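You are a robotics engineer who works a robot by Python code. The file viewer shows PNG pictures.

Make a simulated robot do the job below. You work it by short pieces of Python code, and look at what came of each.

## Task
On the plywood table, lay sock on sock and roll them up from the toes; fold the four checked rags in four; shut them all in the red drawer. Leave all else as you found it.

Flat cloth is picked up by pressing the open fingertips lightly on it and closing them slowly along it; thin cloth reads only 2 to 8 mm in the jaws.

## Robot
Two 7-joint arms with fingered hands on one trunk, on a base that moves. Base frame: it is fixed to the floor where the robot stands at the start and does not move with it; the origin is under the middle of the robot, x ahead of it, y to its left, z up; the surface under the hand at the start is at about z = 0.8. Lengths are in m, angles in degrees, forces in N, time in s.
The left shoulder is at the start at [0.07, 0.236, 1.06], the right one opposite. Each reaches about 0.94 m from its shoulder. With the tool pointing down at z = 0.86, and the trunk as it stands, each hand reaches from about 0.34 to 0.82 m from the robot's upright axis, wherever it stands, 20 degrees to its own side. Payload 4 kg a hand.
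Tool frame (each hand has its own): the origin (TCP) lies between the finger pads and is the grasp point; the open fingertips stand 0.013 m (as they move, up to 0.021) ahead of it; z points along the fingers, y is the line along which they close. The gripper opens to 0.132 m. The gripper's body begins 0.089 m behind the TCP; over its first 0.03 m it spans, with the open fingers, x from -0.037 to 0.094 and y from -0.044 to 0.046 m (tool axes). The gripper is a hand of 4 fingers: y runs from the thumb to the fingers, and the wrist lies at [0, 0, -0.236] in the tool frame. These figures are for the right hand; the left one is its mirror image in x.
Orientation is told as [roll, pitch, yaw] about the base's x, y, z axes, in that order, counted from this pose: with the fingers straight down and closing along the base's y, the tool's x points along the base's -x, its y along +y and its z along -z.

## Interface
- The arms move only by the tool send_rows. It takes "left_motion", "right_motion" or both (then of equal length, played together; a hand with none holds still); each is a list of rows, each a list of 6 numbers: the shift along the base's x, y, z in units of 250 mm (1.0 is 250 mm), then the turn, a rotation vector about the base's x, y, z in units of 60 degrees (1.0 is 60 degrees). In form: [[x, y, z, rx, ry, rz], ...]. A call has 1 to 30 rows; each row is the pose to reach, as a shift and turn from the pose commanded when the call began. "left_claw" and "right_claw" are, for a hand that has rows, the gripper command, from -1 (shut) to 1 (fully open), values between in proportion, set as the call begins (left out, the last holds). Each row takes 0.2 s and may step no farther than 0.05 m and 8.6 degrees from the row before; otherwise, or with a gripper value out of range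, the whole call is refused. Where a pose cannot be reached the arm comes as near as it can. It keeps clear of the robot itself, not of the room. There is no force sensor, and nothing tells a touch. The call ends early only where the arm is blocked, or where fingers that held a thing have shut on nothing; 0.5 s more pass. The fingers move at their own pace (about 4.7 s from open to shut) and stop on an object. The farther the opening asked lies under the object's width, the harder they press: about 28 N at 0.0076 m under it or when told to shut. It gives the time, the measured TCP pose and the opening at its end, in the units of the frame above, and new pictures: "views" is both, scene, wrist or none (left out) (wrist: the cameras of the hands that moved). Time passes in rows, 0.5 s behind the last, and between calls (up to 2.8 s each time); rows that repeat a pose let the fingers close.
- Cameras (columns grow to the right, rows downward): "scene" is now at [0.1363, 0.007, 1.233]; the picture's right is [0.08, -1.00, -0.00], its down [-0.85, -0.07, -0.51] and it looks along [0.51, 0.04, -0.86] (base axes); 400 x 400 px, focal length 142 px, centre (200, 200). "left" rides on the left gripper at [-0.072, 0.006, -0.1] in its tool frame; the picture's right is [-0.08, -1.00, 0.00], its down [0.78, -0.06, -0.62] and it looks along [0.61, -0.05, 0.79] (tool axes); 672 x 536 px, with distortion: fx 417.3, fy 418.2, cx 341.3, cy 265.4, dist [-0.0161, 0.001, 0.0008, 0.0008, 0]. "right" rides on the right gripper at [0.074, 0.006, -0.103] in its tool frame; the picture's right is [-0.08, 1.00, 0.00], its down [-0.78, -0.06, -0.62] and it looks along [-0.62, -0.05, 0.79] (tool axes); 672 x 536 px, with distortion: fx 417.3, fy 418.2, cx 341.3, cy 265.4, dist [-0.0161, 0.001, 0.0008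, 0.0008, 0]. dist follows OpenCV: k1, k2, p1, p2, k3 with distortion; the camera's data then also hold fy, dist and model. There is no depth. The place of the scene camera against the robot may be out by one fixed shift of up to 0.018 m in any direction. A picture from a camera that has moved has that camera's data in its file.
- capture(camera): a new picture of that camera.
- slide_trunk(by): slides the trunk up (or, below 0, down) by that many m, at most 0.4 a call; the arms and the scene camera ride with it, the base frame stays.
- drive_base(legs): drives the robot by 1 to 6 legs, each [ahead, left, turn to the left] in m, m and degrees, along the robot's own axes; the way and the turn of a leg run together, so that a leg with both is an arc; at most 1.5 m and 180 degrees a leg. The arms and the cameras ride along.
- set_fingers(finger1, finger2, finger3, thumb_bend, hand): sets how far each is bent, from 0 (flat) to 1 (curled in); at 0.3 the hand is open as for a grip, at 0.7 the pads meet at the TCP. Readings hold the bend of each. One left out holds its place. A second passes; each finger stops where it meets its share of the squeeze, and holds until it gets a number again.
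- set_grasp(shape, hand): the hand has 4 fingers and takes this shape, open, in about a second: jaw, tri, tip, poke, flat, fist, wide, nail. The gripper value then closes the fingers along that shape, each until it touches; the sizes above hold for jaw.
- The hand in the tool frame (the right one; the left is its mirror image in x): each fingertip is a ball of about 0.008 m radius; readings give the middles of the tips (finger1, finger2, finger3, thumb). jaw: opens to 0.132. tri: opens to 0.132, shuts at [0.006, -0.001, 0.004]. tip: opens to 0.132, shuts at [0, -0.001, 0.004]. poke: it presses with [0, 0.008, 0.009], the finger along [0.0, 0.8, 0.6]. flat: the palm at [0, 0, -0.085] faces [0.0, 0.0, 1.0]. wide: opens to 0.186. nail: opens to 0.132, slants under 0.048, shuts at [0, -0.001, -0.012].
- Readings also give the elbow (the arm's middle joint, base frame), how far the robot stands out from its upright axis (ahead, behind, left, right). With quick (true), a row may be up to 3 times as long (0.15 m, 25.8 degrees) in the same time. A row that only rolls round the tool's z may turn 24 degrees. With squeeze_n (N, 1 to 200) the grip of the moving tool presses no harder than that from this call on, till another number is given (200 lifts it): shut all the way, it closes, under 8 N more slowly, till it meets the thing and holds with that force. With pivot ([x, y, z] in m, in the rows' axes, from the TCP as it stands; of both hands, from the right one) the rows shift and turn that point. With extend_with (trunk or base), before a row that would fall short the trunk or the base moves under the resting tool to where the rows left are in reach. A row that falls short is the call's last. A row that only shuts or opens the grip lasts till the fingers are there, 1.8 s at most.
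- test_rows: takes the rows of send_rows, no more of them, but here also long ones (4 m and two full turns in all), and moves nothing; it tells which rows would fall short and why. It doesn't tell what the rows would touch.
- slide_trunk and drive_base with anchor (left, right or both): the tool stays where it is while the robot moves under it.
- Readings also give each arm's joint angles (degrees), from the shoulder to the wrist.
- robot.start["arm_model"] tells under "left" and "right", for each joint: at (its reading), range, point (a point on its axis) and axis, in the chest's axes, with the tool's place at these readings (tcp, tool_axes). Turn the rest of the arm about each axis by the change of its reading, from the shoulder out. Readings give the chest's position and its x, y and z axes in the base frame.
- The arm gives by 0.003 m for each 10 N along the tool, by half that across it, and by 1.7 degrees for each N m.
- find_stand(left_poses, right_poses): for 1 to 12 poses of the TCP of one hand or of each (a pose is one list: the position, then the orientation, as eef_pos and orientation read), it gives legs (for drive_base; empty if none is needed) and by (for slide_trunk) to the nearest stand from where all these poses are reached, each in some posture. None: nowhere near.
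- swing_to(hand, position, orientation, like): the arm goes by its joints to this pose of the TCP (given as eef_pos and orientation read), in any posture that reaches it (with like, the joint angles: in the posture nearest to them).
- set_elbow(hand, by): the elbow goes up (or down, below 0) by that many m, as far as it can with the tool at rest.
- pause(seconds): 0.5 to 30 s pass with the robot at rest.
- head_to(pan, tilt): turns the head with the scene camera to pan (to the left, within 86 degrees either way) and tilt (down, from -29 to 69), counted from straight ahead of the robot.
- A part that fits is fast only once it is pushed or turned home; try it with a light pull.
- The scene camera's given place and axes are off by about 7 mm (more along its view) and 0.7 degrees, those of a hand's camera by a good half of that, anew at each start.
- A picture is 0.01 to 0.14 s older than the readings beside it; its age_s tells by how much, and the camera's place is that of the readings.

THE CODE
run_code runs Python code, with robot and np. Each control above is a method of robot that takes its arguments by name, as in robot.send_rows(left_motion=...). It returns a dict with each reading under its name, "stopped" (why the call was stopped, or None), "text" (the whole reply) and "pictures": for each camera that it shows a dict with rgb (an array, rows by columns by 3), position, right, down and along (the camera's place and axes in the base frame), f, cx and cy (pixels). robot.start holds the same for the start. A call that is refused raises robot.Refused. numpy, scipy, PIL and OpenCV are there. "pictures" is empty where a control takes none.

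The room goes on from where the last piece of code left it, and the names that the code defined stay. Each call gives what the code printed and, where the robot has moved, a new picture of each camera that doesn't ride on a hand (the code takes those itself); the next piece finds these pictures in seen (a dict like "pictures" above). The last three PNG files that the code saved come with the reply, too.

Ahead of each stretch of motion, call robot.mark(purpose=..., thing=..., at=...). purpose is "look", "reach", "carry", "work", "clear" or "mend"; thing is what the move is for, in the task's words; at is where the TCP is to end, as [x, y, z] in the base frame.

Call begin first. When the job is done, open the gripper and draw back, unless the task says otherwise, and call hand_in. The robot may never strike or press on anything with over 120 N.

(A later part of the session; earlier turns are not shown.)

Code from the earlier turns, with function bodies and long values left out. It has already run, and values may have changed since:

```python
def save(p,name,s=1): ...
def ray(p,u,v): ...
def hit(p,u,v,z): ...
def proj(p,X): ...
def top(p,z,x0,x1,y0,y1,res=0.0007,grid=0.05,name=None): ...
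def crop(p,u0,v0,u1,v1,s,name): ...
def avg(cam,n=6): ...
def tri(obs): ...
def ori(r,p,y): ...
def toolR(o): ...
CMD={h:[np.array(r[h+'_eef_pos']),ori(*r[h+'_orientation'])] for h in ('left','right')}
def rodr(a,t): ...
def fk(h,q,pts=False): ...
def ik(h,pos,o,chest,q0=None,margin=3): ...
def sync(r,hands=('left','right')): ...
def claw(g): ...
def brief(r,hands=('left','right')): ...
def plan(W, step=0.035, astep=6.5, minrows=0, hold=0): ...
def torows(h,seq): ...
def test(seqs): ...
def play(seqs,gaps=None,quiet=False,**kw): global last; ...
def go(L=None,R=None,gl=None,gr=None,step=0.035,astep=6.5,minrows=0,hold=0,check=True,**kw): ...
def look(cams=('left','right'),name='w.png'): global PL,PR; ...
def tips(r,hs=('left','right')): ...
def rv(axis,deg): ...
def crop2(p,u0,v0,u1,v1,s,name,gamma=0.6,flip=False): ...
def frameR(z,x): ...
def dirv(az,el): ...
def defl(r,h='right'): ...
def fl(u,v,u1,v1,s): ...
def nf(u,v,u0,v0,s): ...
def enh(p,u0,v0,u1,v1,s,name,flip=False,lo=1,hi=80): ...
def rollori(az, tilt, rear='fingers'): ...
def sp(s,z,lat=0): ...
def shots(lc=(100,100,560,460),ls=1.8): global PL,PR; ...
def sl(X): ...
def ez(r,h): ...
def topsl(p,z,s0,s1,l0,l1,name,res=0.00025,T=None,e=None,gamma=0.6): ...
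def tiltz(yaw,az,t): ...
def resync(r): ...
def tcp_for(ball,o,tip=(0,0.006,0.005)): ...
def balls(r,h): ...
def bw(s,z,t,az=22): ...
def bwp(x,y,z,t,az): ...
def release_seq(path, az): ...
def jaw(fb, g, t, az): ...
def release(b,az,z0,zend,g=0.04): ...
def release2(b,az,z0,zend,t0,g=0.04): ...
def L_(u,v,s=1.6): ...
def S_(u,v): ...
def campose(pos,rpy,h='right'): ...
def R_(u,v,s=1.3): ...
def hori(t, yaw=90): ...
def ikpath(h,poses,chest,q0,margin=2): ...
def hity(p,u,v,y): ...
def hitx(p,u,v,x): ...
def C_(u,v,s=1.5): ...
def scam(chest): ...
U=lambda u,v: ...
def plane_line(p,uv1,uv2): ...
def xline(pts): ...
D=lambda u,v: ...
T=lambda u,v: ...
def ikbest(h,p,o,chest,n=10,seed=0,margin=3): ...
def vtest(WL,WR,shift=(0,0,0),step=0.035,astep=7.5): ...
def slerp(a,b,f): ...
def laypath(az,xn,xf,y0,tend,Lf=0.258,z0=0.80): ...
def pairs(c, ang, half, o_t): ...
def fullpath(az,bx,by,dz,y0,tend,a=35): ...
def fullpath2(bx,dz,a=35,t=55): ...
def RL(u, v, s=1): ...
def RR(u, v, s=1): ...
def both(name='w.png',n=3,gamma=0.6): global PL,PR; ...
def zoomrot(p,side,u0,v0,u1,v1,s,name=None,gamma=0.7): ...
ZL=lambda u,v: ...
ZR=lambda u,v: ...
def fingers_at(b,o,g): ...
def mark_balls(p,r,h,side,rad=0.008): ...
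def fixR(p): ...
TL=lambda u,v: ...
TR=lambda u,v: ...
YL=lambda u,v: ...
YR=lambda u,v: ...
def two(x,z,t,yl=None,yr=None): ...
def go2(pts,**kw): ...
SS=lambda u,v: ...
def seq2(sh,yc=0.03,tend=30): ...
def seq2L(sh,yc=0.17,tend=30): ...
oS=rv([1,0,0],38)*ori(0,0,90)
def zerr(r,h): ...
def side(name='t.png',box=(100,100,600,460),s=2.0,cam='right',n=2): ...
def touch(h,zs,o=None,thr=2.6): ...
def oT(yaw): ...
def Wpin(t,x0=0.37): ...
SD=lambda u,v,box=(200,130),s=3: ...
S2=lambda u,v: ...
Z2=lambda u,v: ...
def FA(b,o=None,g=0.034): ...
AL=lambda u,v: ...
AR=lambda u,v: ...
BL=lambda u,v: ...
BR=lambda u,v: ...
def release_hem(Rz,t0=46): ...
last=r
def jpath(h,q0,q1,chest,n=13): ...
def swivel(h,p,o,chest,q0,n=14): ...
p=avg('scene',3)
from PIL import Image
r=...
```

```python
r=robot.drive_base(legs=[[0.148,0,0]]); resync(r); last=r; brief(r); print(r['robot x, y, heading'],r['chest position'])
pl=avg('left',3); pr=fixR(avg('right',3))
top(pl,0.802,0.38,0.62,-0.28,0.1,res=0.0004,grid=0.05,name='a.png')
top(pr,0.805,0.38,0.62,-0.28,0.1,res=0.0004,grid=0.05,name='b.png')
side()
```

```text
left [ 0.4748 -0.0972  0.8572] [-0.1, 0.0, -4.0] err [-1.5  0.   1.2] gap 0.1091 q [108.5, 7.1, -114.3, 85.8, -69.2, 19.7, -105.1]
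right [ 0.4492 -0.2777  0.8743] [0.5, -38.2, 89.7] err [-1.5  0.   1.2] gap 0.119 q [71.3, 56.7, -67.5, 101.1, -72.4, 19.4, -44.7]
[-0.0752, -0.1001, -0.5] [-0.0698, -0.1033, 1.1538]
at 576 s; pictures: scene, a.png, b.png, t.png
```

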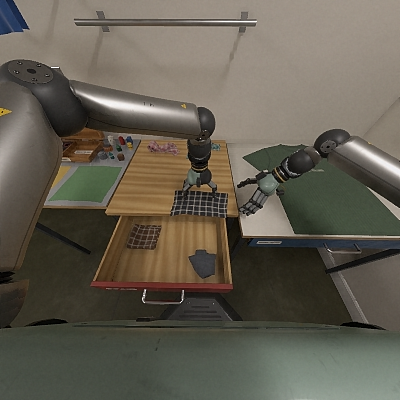

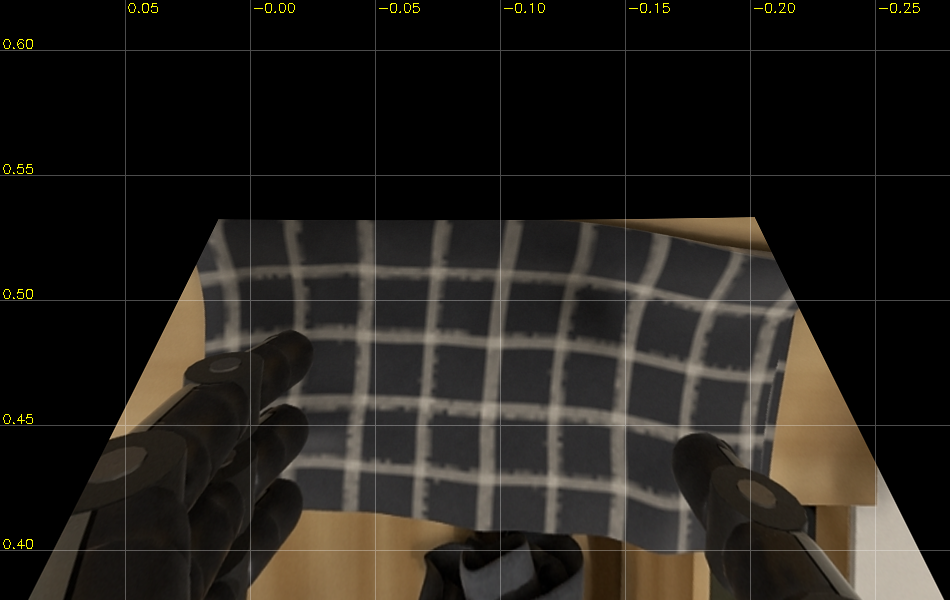

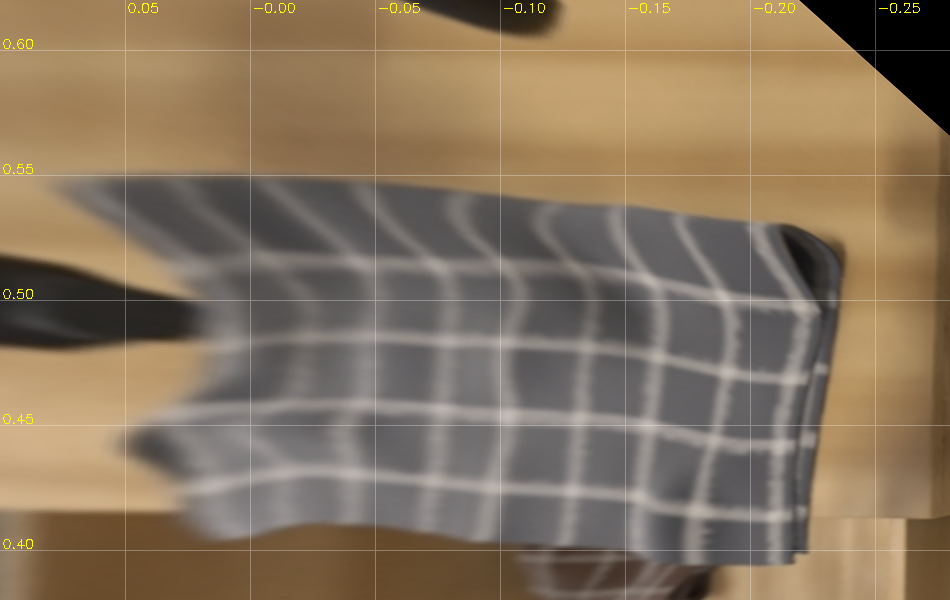

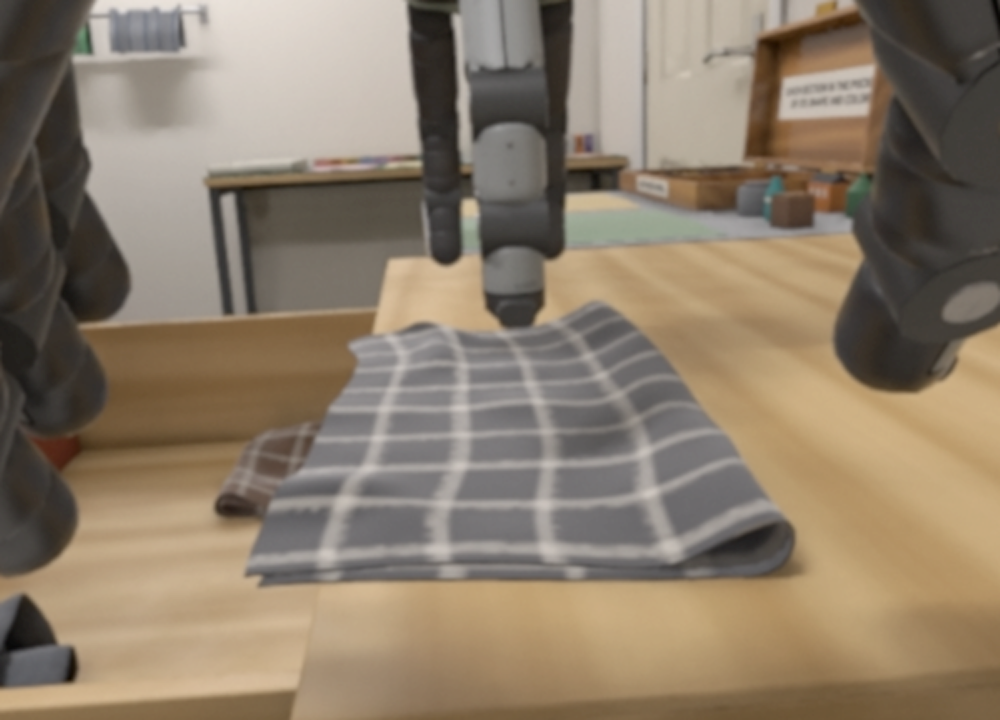

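```python
robot.mark(purpose='reach',thing='dark checked rag',at=[0.474,-0.097,0.807])
r=go(L=[([0.474,-0.097,0.8125],oT(-4))],step=0.02)
r=touch('left',[0.8095,0.808,0.8068])
side()
```

```text
left [ 0.472 -0.097  0.814] [0.6, 0.2, -4.1] err [-2.   0.   1.5] gap 0.1091 q [104.3, 5.9, -116.4, 84.6, -67.0, 16.2, -105.0]
z 0.8095 meas 0.811 err 1.5 [0.5, 0.2, -4.1] 0.1091
z 0.808 meas 0.8107 err 2.7 [0.5, 0.1, -4.1] 0.1091
at 578 s; pictures: scene, t.png
```

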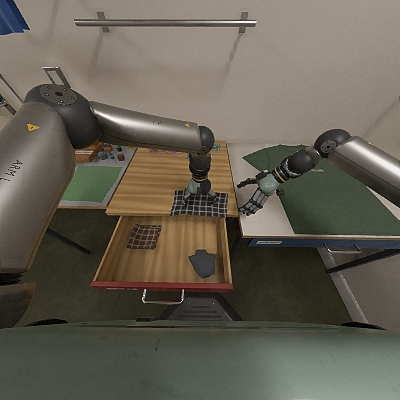

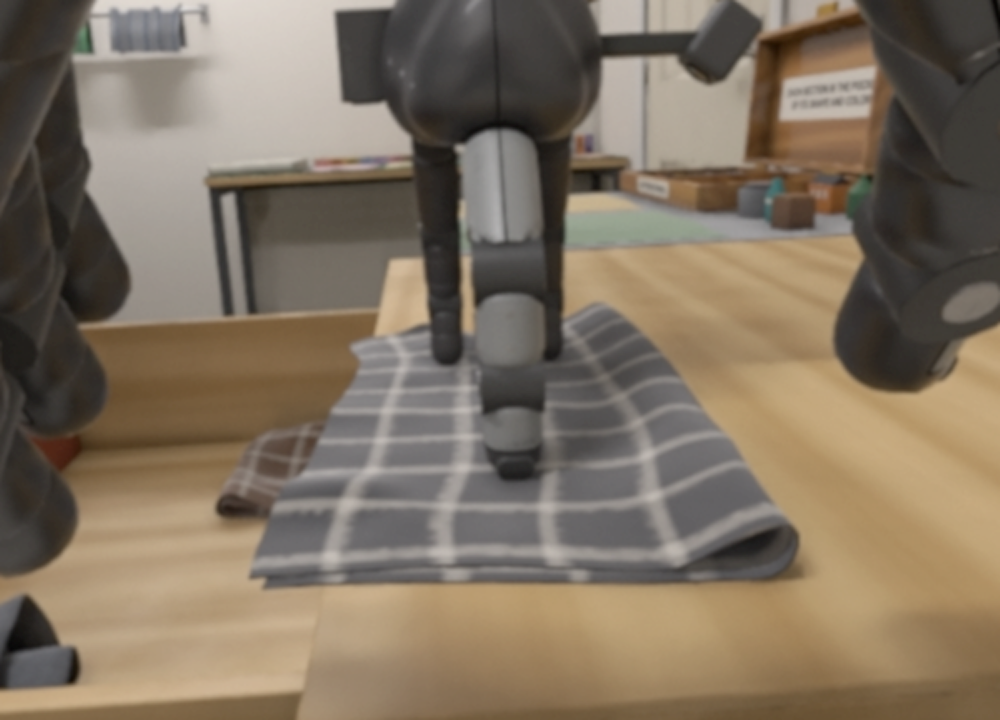

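```python
robot.mark(purpose='work',thing='dark checked rag',at=[0.512,0.033,0.808])
zT=0.8076; y0=-0.097
W=[([0.495,y0+0.012,zT],oT(4)),([0.515,y0+0.034,zT],oT(21)),([0.531,y0+0.077,zT],oT(49)),([0.524,y0+0.114,zT],oT(75)),([0.514,y0+0.13,zT],oT(87))]
r=go(L=W,step=0.014,astep=6)
pl=avg('left',3); pr=fixR(avg('right',3))
top(pl,0.802,0.36,0.68,-0.13,0.2,res=0.0004,grid=0.05,name='a.png')
top(pr,0.805,0.36,0.68,-0.13,0.2,res=0.0004,grid=0.05,name='b.png')
side()
```

```text
left [0.5121 0.0335 0.8101] [0.6, -0.3, 86.9] err [-1.9  0.5  2.5] gap 0.1094 q [100.9, 22.3, -113.6, 83.5, -72.2, 12.4, -31.6]
at 582 s; pictures: scene, a.png, b.png, t.png
```

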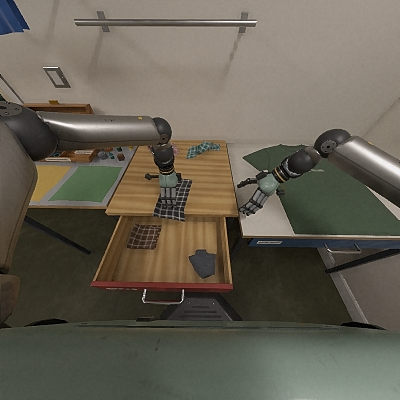

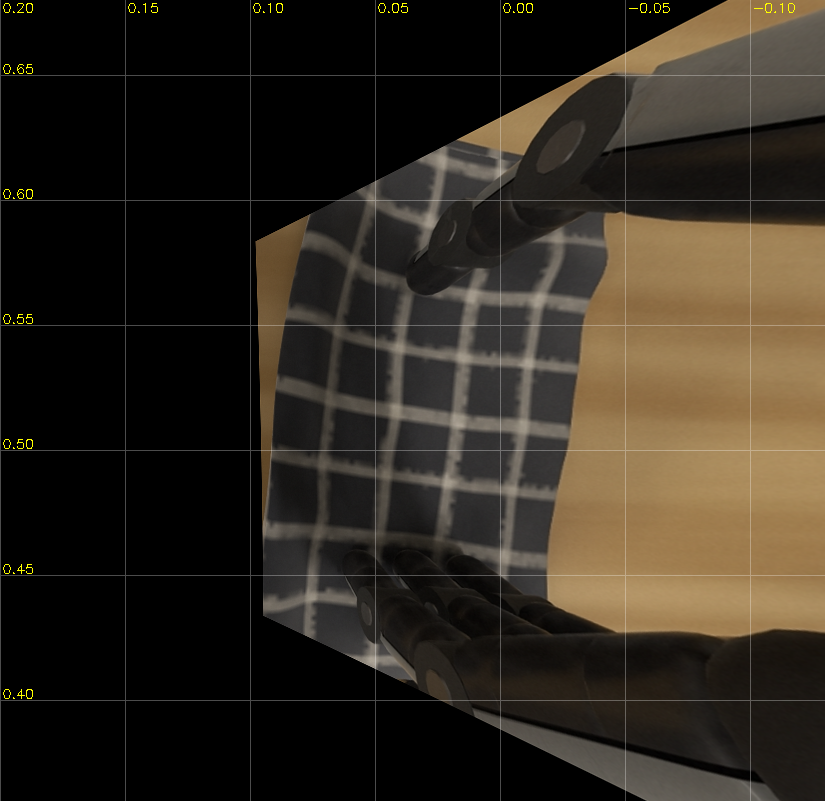

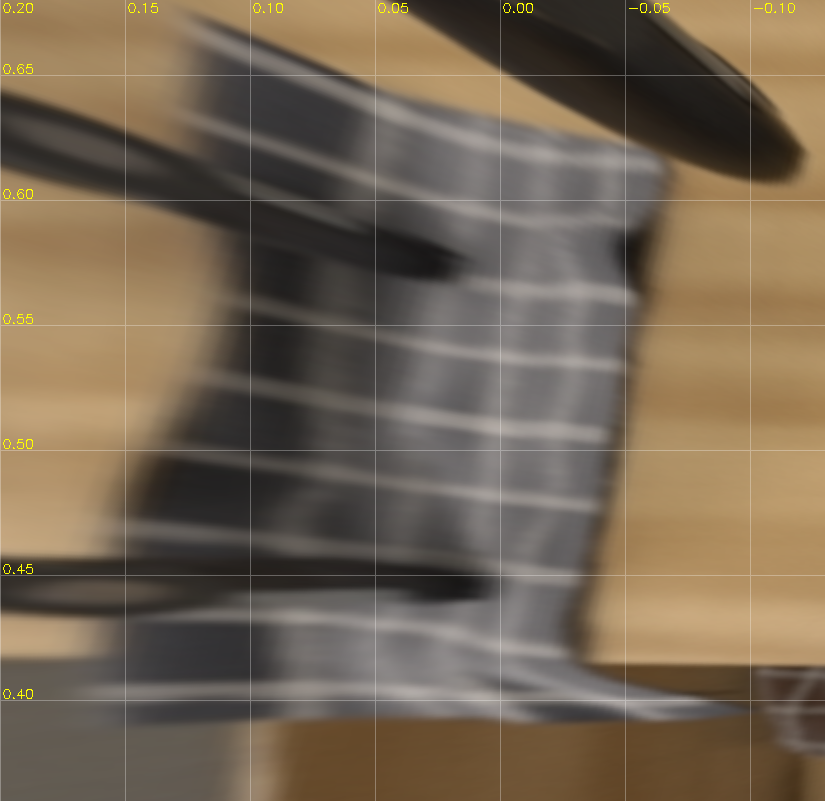

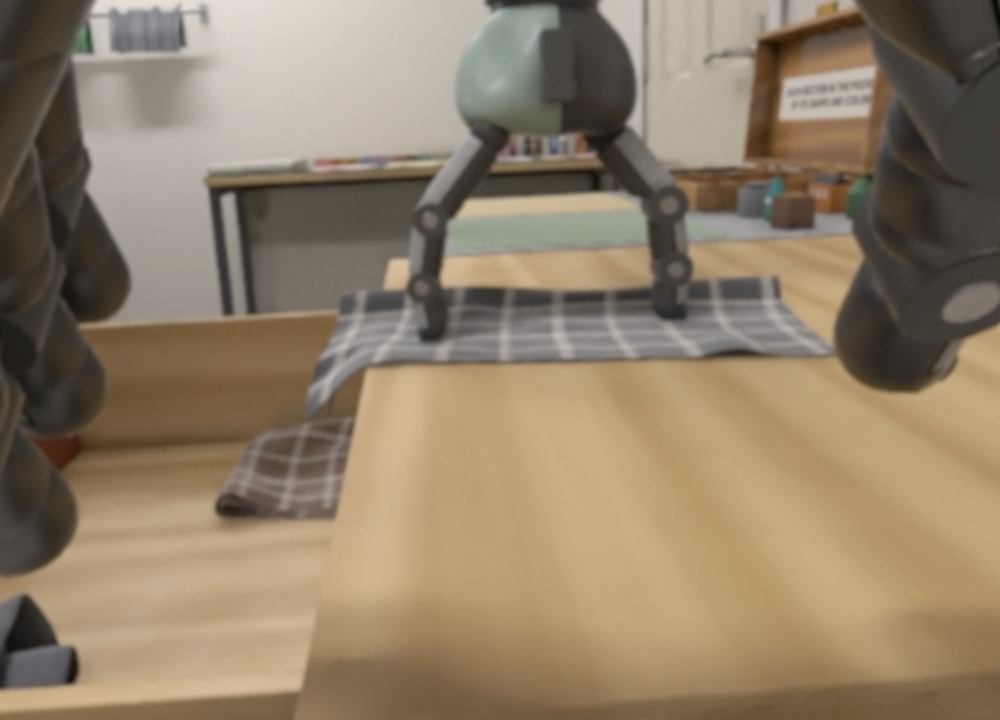

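```python
r=go(L=[([0.516,0.034,zT],oT(93.5))],step=0.01,astep=3.5)
yc=0.031
robot.mark(purpose='reach',thing='dark checked rag',at=[0.39,yc,0.79])
r=go(L=Wpin(50),gl=0.04,step=[0.012,0.035,0.03,0.02,0.012],astep=7.5)
print(balls(r,'left'))
pr=fixR(side())
top(pr,0.805,0.36,0.68,-0.13,0.2,res=0.0004,grid=0.05,name='b.png')
both()
```

```text
left [0.5138 0.0338 0.8099] [0.7, -0.1, 93.3] err [-2.2 -0.2  2.3] gap 0.1099 q [100.2, 22.4, -112.6, 82.7, -72.9, 12.1, -26.1]
left [0.4129 0.0315 0.7992] [-49.9, -0.1, 90.0] err [-1.3  0.5  2.5] gap 0.041 q [108.1, -3.1, -145.3, 133.7, -76.4, -58.3, 56.5]
[[0.3988 0.0543 0.7747]
 [0.3985 0.0315 0.774 ]
 [0.3988 0.0089 0.7744]
 [0.4346 0.032  0.8205]]
at 586 s; pictures: scene, t.png, b.png, w.png
```

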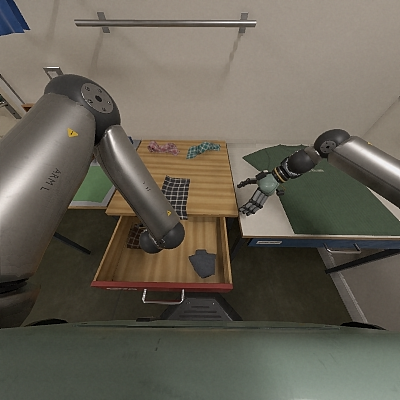

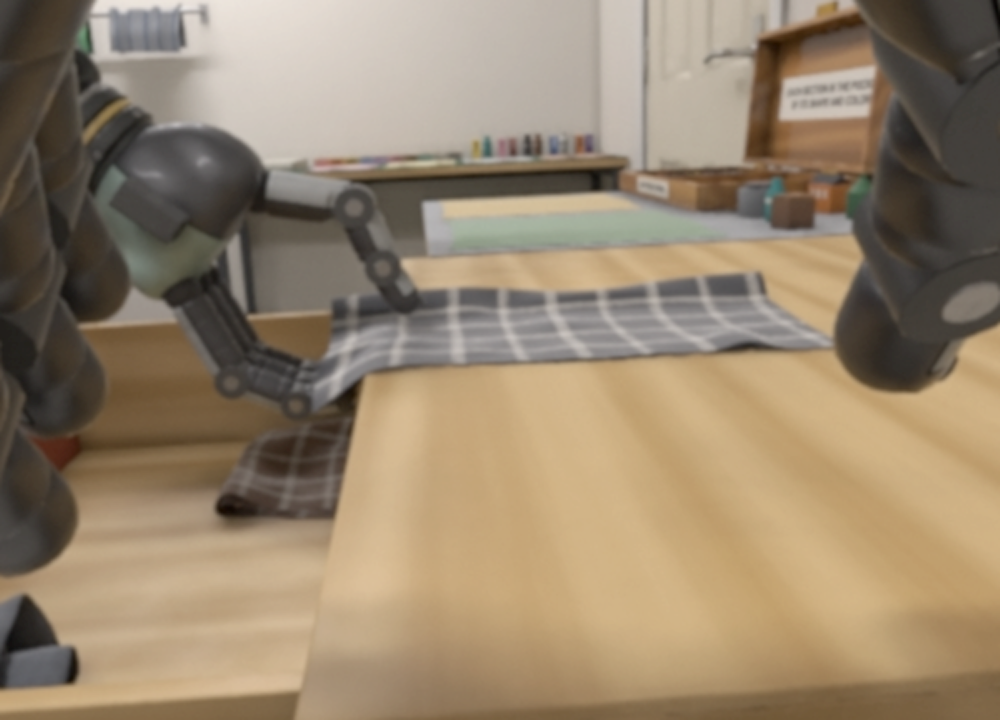

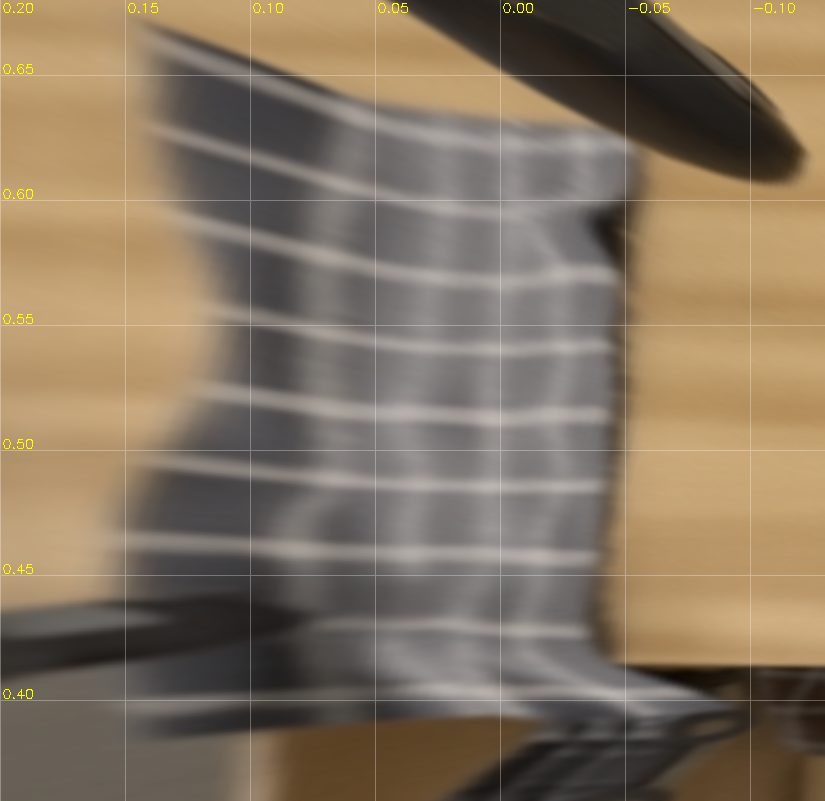

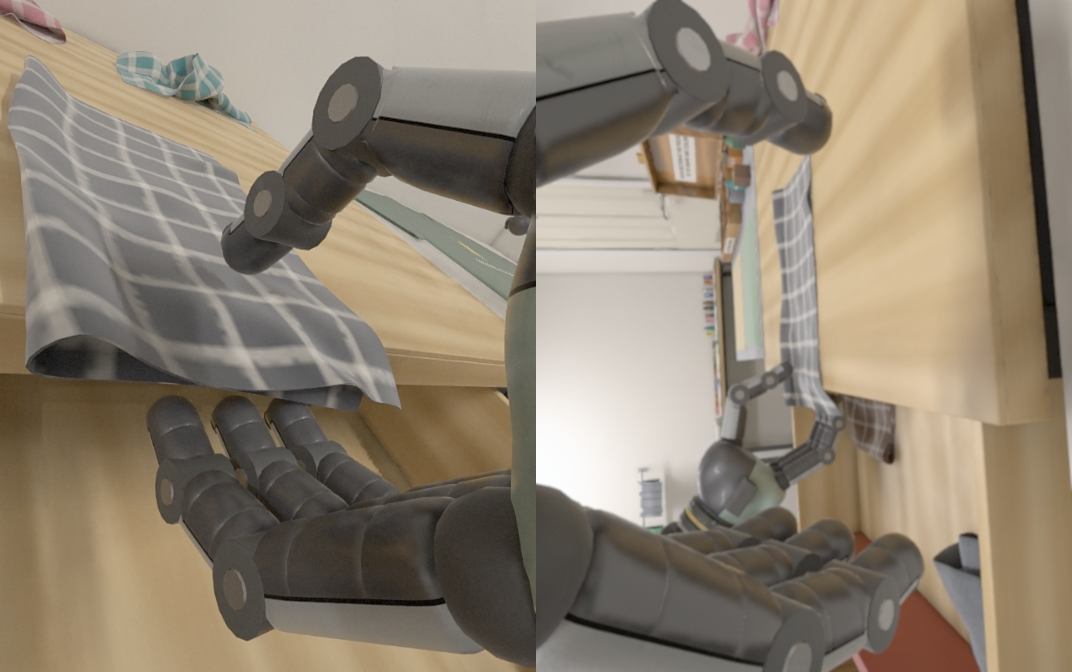

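```python
gs=[0.038,0.033,0.027,0.022,0.016,0.011,0.005,0.001,0.0,0.0]
zs=[0.775,0.779,0.783,0.787,0.790,0.793,0.795,0.796,0.796,0.796]
seq={'left':[fingers_at([0.403,yc,z],hori(50),g) for z,g in zip(zs,gs)]}
r=play(seq,{'left':0.0},squeeze_n=8)
print(balls(r,'left'),r['left_bend'])
side(); both()
```

```text
left [0.403  0.0307 0.8076] [-49.9, -0.1, 90.0] err [-1.3 -0.3  2.3] gap 0.0 q [110.1, -8.0, -146.6, 136.2, -77.9, -56.5, 63.9]
[[0.406  0.0539 0.8028]
 [0.4044 0.0306 0.799 ]
 [0.4042 0.0081 0.8014]
 [0.4147 0.0311 0.8145]] [0.72, 0.7, 0.72, 0.69]
at 589 s; pictures: scene, t.png, w.png
```

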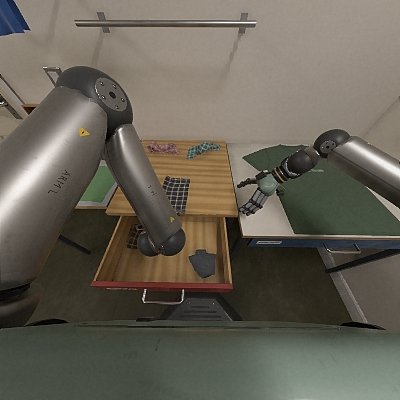

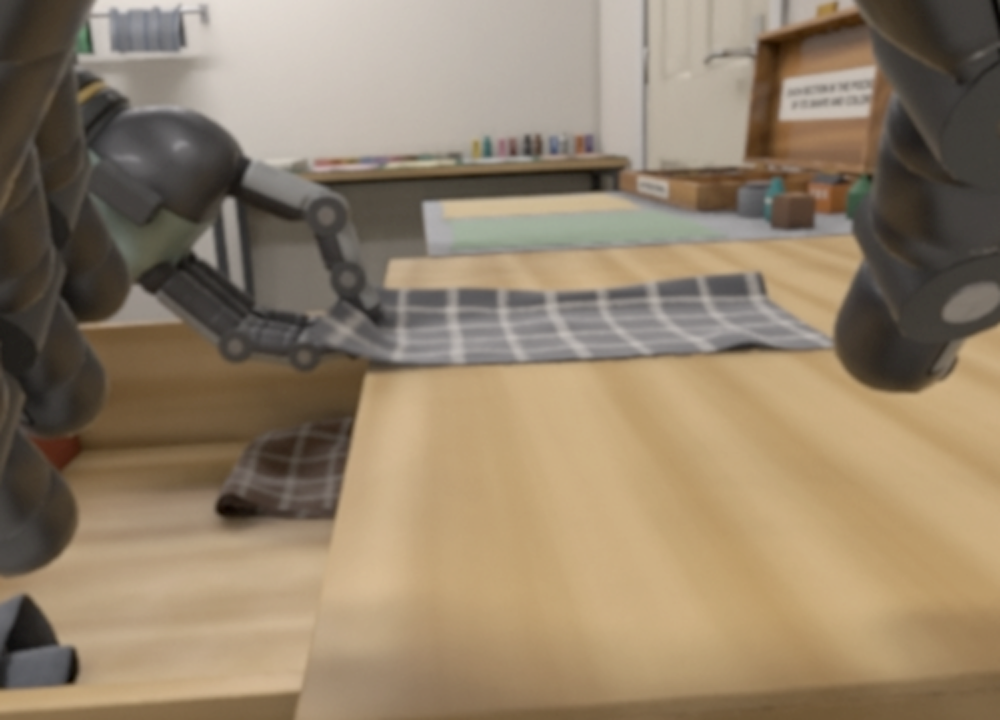

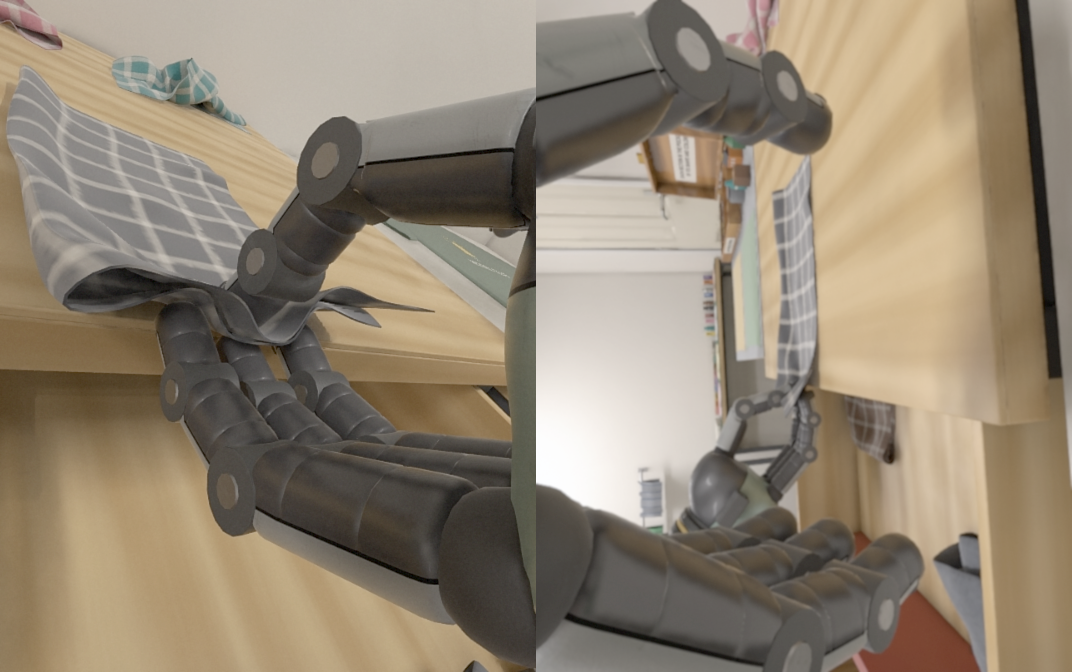

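```python
robot.mark(purpose='work',thing='dark checked rag',at=[0.392,yc,0.915])
r=robot.set_fingers(finger1=0.675,finger2=0.74,finger3=0.675,thumb_bend=0.74,hand='left'); print(r['left_bend'])
r=go(L=[([0.398,yc,0.85],hori(35)),([0.392,yc,0.89],hori(15)),([0.392,yc,0.915],hori(0))],step=0.016,astep=6)
pr=fixR(side())
top(pr,0.805,0.36,0.68,-0.13,0.2,res=0.0004,grid=0.05,name='b.png')
both()
```

```text
[0.7, 0.67, 0.69, 0.72]
left [0.3904 0.0313 0.9176] [0.0, -0.2, 90.1] err [-1.6  0.3  2.6] gap 0.0142 q [124.4, 29.7, -119.1, 117.6, -67.0, 21.1, -5.0]
at 593 s; pictures: scene, t.png, b.png, w.png
```

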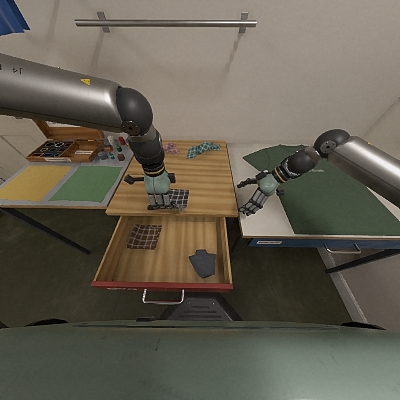

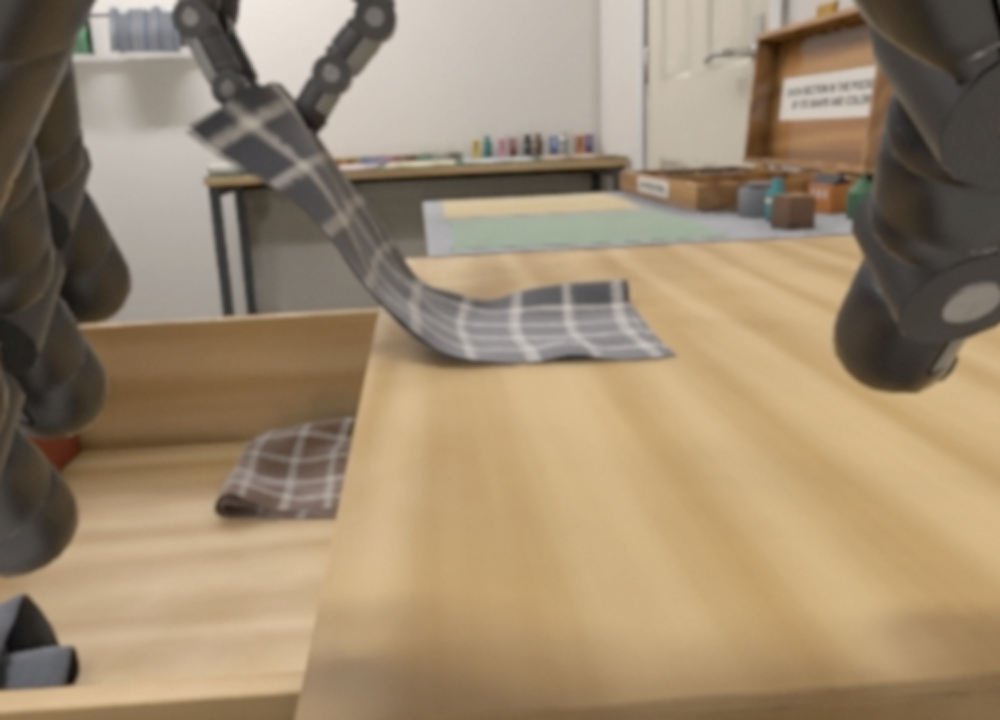

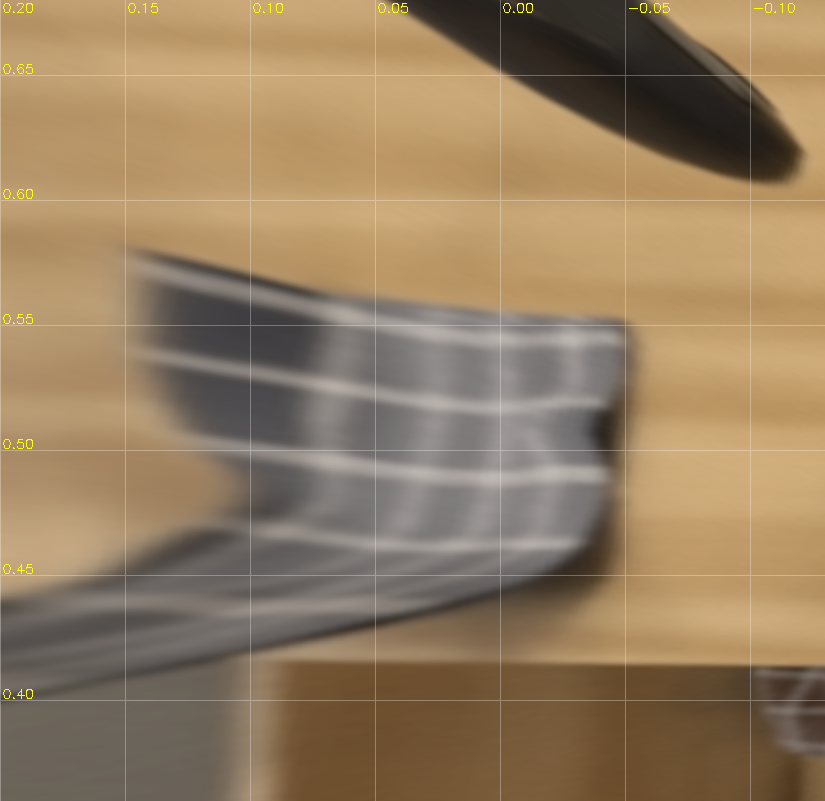

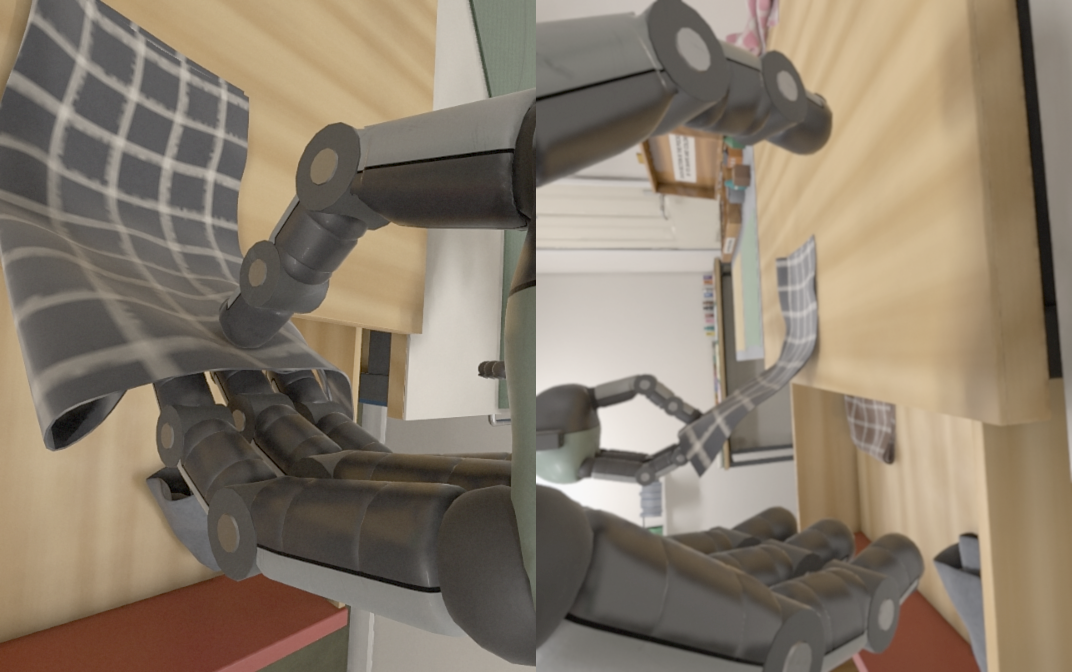

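```python
robot.mark(purpose='work',thing='dark checked rag',at=[0.536,yc,0.836])
r=go(L=[([0.417,yc,0.903],hori(-7)),([0.458,yc,0.895],hori(-15)),([0.495,yc,0.878],hori(-20)),([0.521,yc,0.858],hori(-20))],step=0.016,astep=6)
pr=fixR(side())
top(pr,0.805,0.36,0.68,-0.13,0.2,res=0.0004,grid=0.05,name='b.png')
both()
```

```text
left [0.519  0.0305 0.8602] [19.8, -0.1, 90.1] err [-2.  -0.5  2.2] gap 0.0142 q [108.8, 0.8, -142.7, 56.4, -70.3, 59.4, -42.1]
at 596 s; pictures: scene, t.png, b.png, w.png
```

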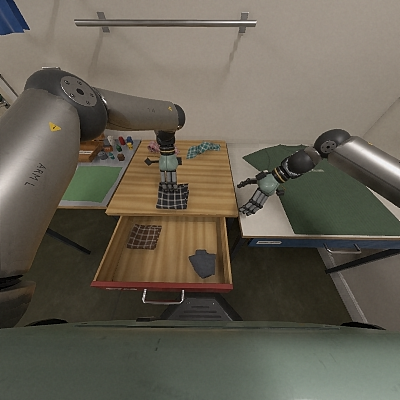

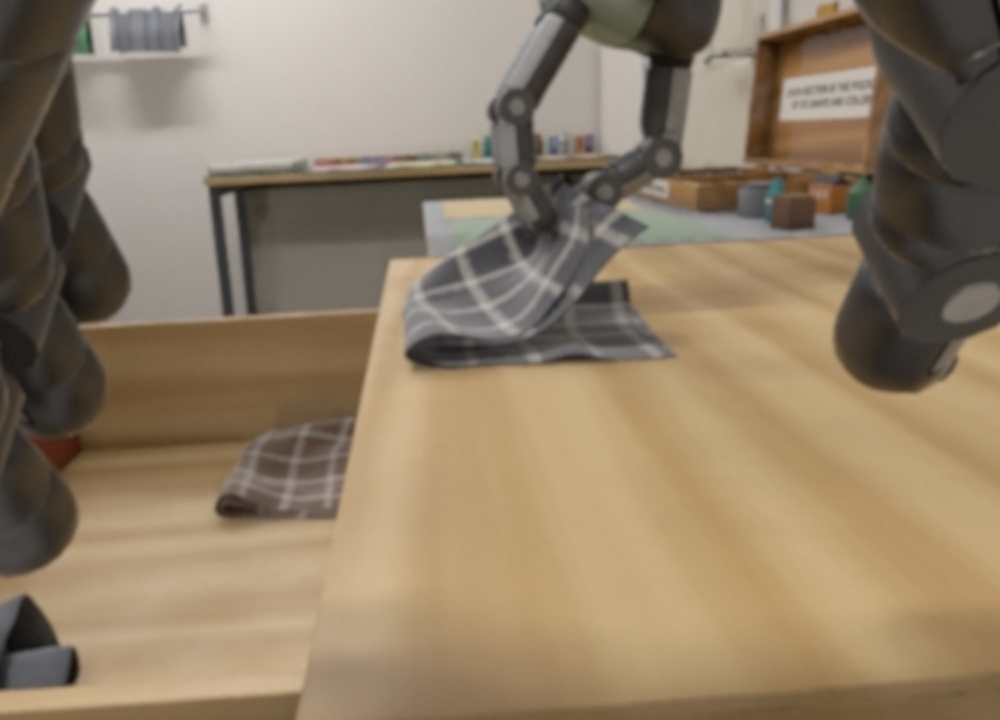

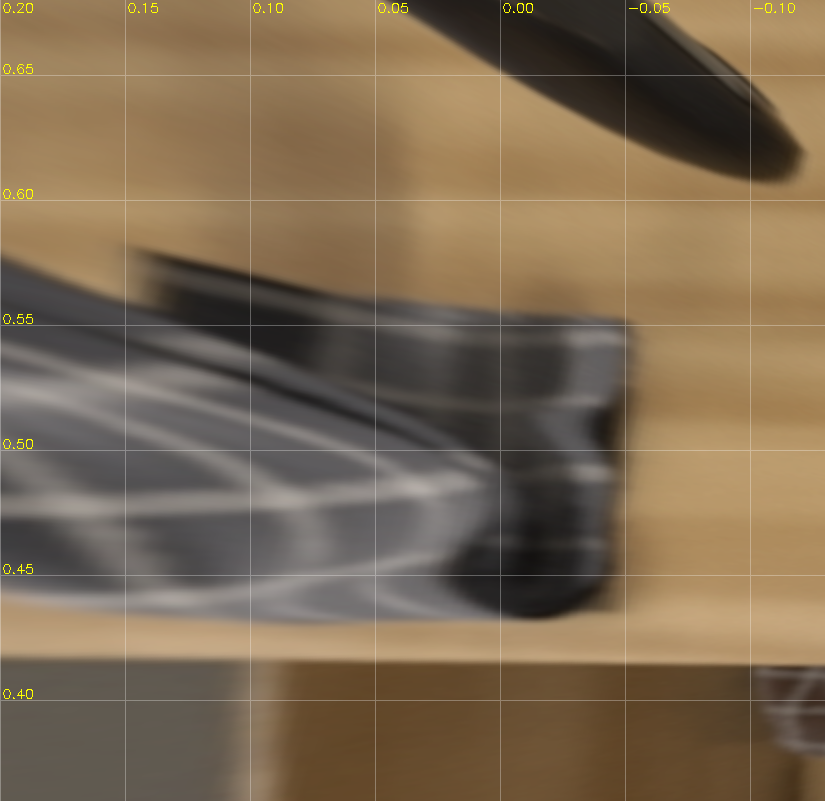

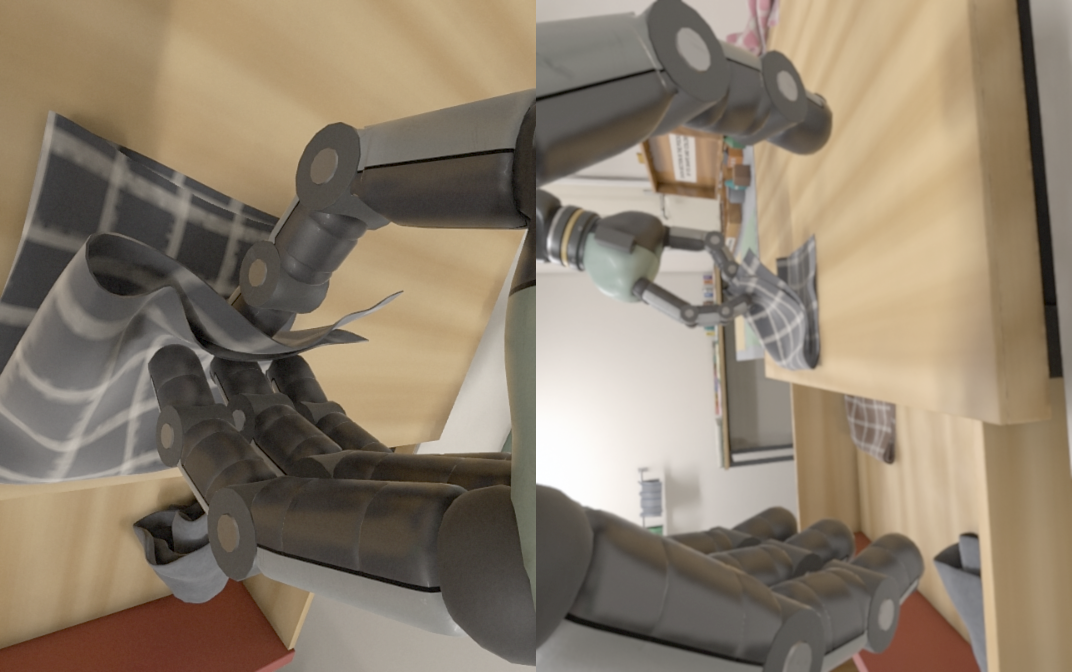

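```python
r=go(L=[([0.535,yc,0.835],hori(-20))],step=0.012)
print(balls(r,'left'))
prof=[(0.527,0.831,-19,0.006),(0.528,0.828,-16,0.011),(0.529,0.825,-12,0.017),(0.531,0.822,-7,0.022),(0.532,0.819,-2,0.028),(0.533,0.817,3,0.033),(0.534,0.815,8,0.039),(0.535,0.813,12,0.04)]
seq={'left':[fingers_at([x,yc,z],hori(t),g) for x,z,t,g in prof]}
r=play(seq,{'left':0.04})
print(balls(r,'left'))
pr=fixR(side())
both()
```

```text
left [0.5335 0.0315 0.8375] [19.8, -0.1, 90.1] err [-1.5  0.5  2.5] gap 0.0142 q [101.4, -3.7, -143.8, 41.5, -79.5, 60.9, -54.1]
[[0.519  0.0539 0.8375]
 [0.52   0.0306 0.834 ]
 [0.5195 0.0086 0.8372]
 [0.538  0.0313 0.8346]]
left [0.5582 0.0321 0.8262] [-12.1, -0.2, 89.8] err [-3.1  1.1  2.5] gap 0.0382 q [106.3, 22.6, -119.9, 88.0, -61.9, 4.5, -24.1]
[[0.5315 0.0552 0.8147]
 [0.5321 0.0325 0.8149]
 [0.532  0.0099 0.8149]
 [0.5873 0.032  0.828 ]]
at 599 s; pictures: scene, t.png, w.png
```

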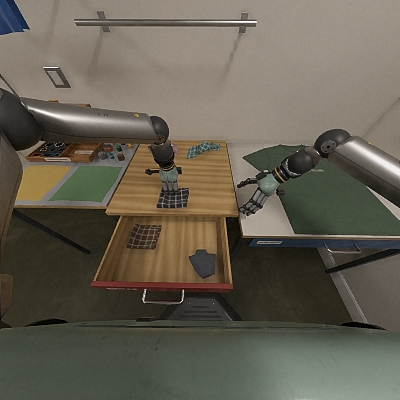

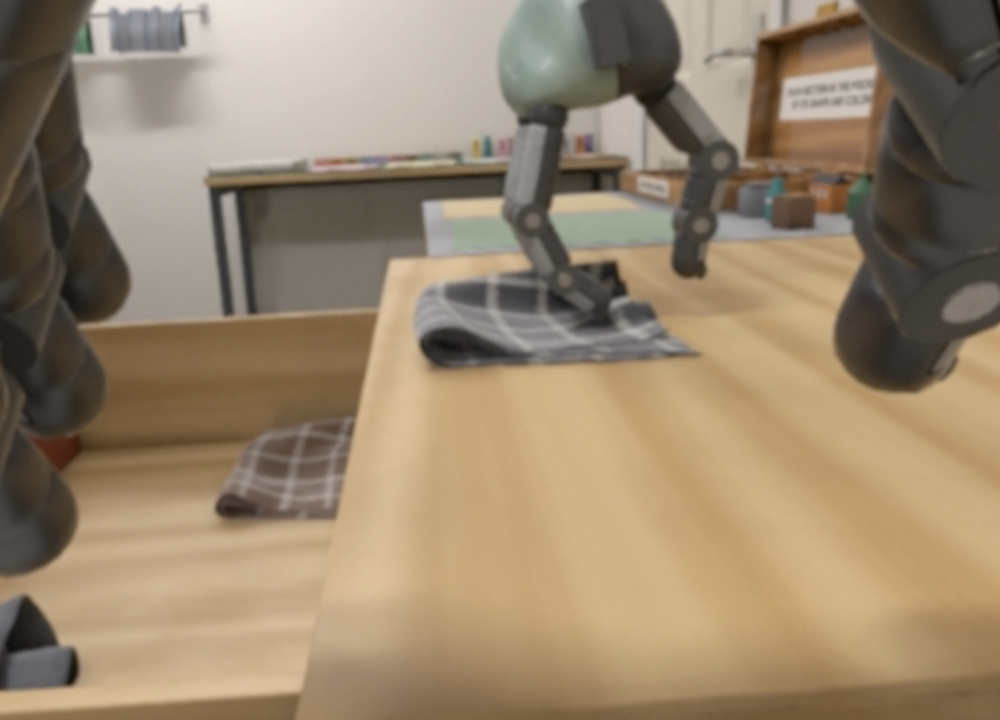

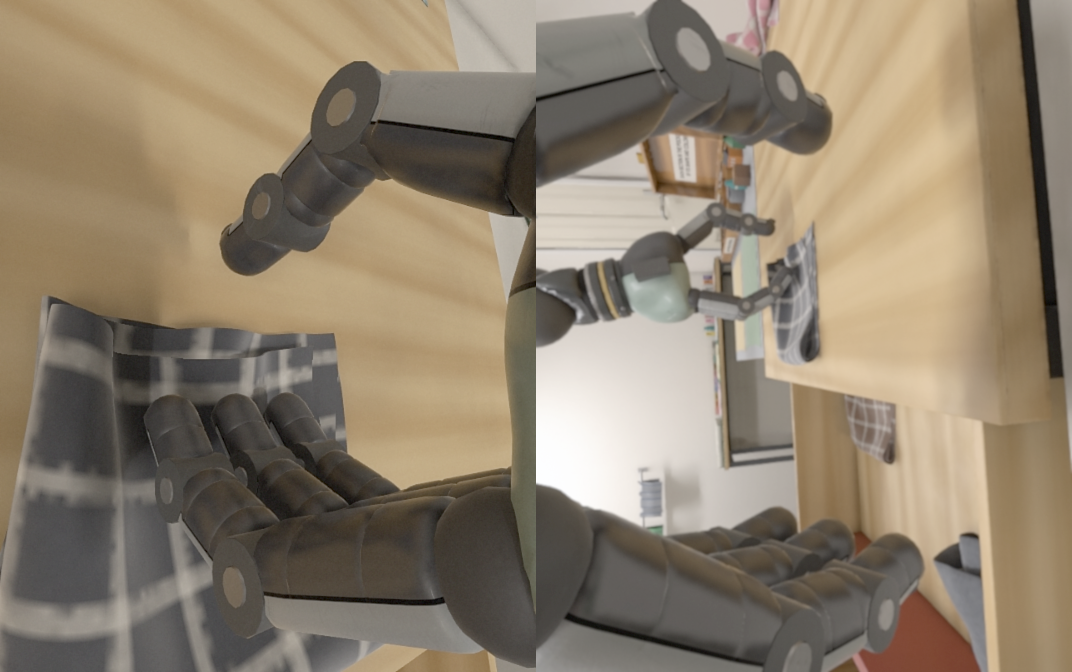

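```python
robot.mark(purpose='work',thing='dark checked rag',at=[0.508,yc,0.818])
z0=CMD['left'][0][2]
r=touch('left',[z0-0.005,z0-0.007,z0-0.0085,z0-0.0098],thr=3.3)
print(balls(r,'left'))
side()
```

```text
z 0.8187122653465663 meas 0.8206 err 1.9 [-12.0, -0.2, 89.9] 0.0382
z 0.8167122653465663 meas 0.819 err 2.3 [-12.0, -0.2, 89.9] 0.0382
z 0.8152122653465663 meas 0.8184 err 3.2 [-12.0, -0.2, 89.9] 0.0382
z 0.8139122653465662 meas 0.8179 err 4.0 [-11.9, -0.2, 89.9] 0.0386
[[0.5335 0.0543 0.8076]
 [0.5333 0.0316 0.8067]
 [0.5332 0.009  0.8067]
 [0.5885 0.0311 0.8196]]
at 603 s; pictures: scene, t.png
```

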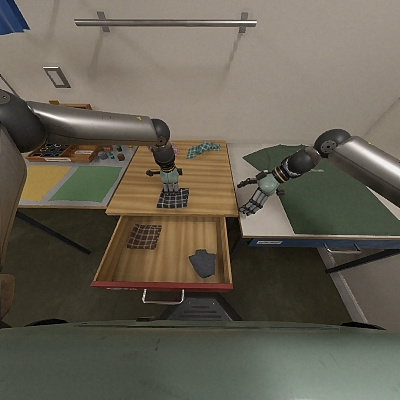

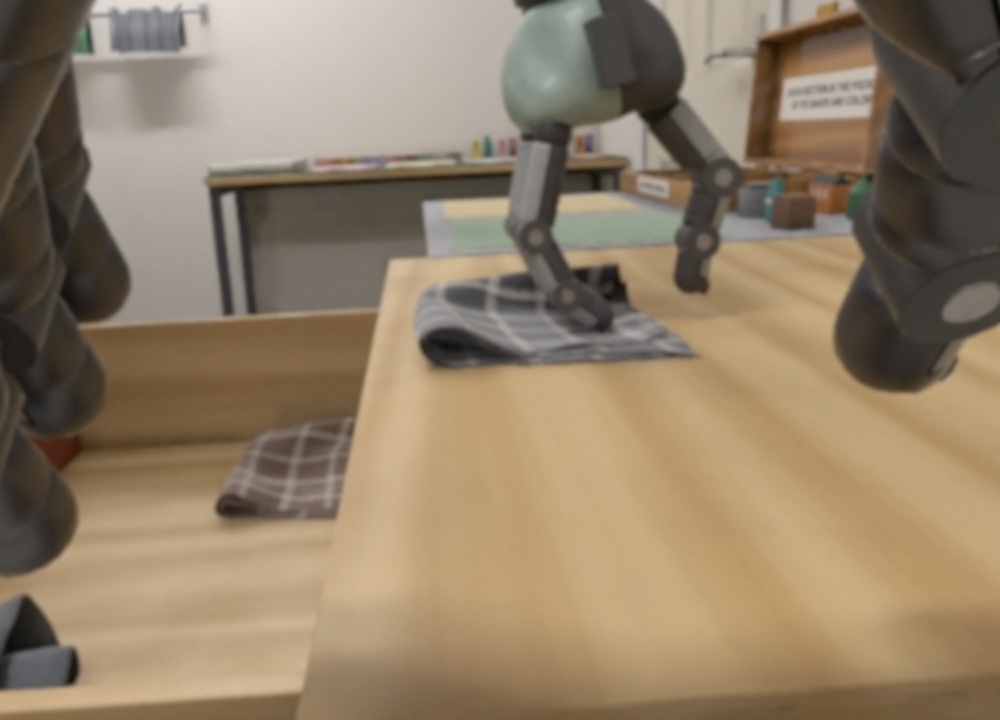

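```python
p=CMD['left'][0].copy()
r=go(L=[([p[0]-0.052,yc,0.8147],None)],step=0.009)
pr=fixR(side())
top(pr,0.805,0.36,0.68,-0.13,0.2,res=0.0004,grid=0.05,name='b.png')
both()
```

```text
left [0.5066 0.0313 0.8186] [-12.0, -0.2, 89.9] err [-2.7  0.3  3.9] gap 0.0386 q [106.4, 26.7, -118.5, 100.2, -63.3, -0.9, -17.4]
at 604 s; pictures: scene, t.png, b.png, w.png
```

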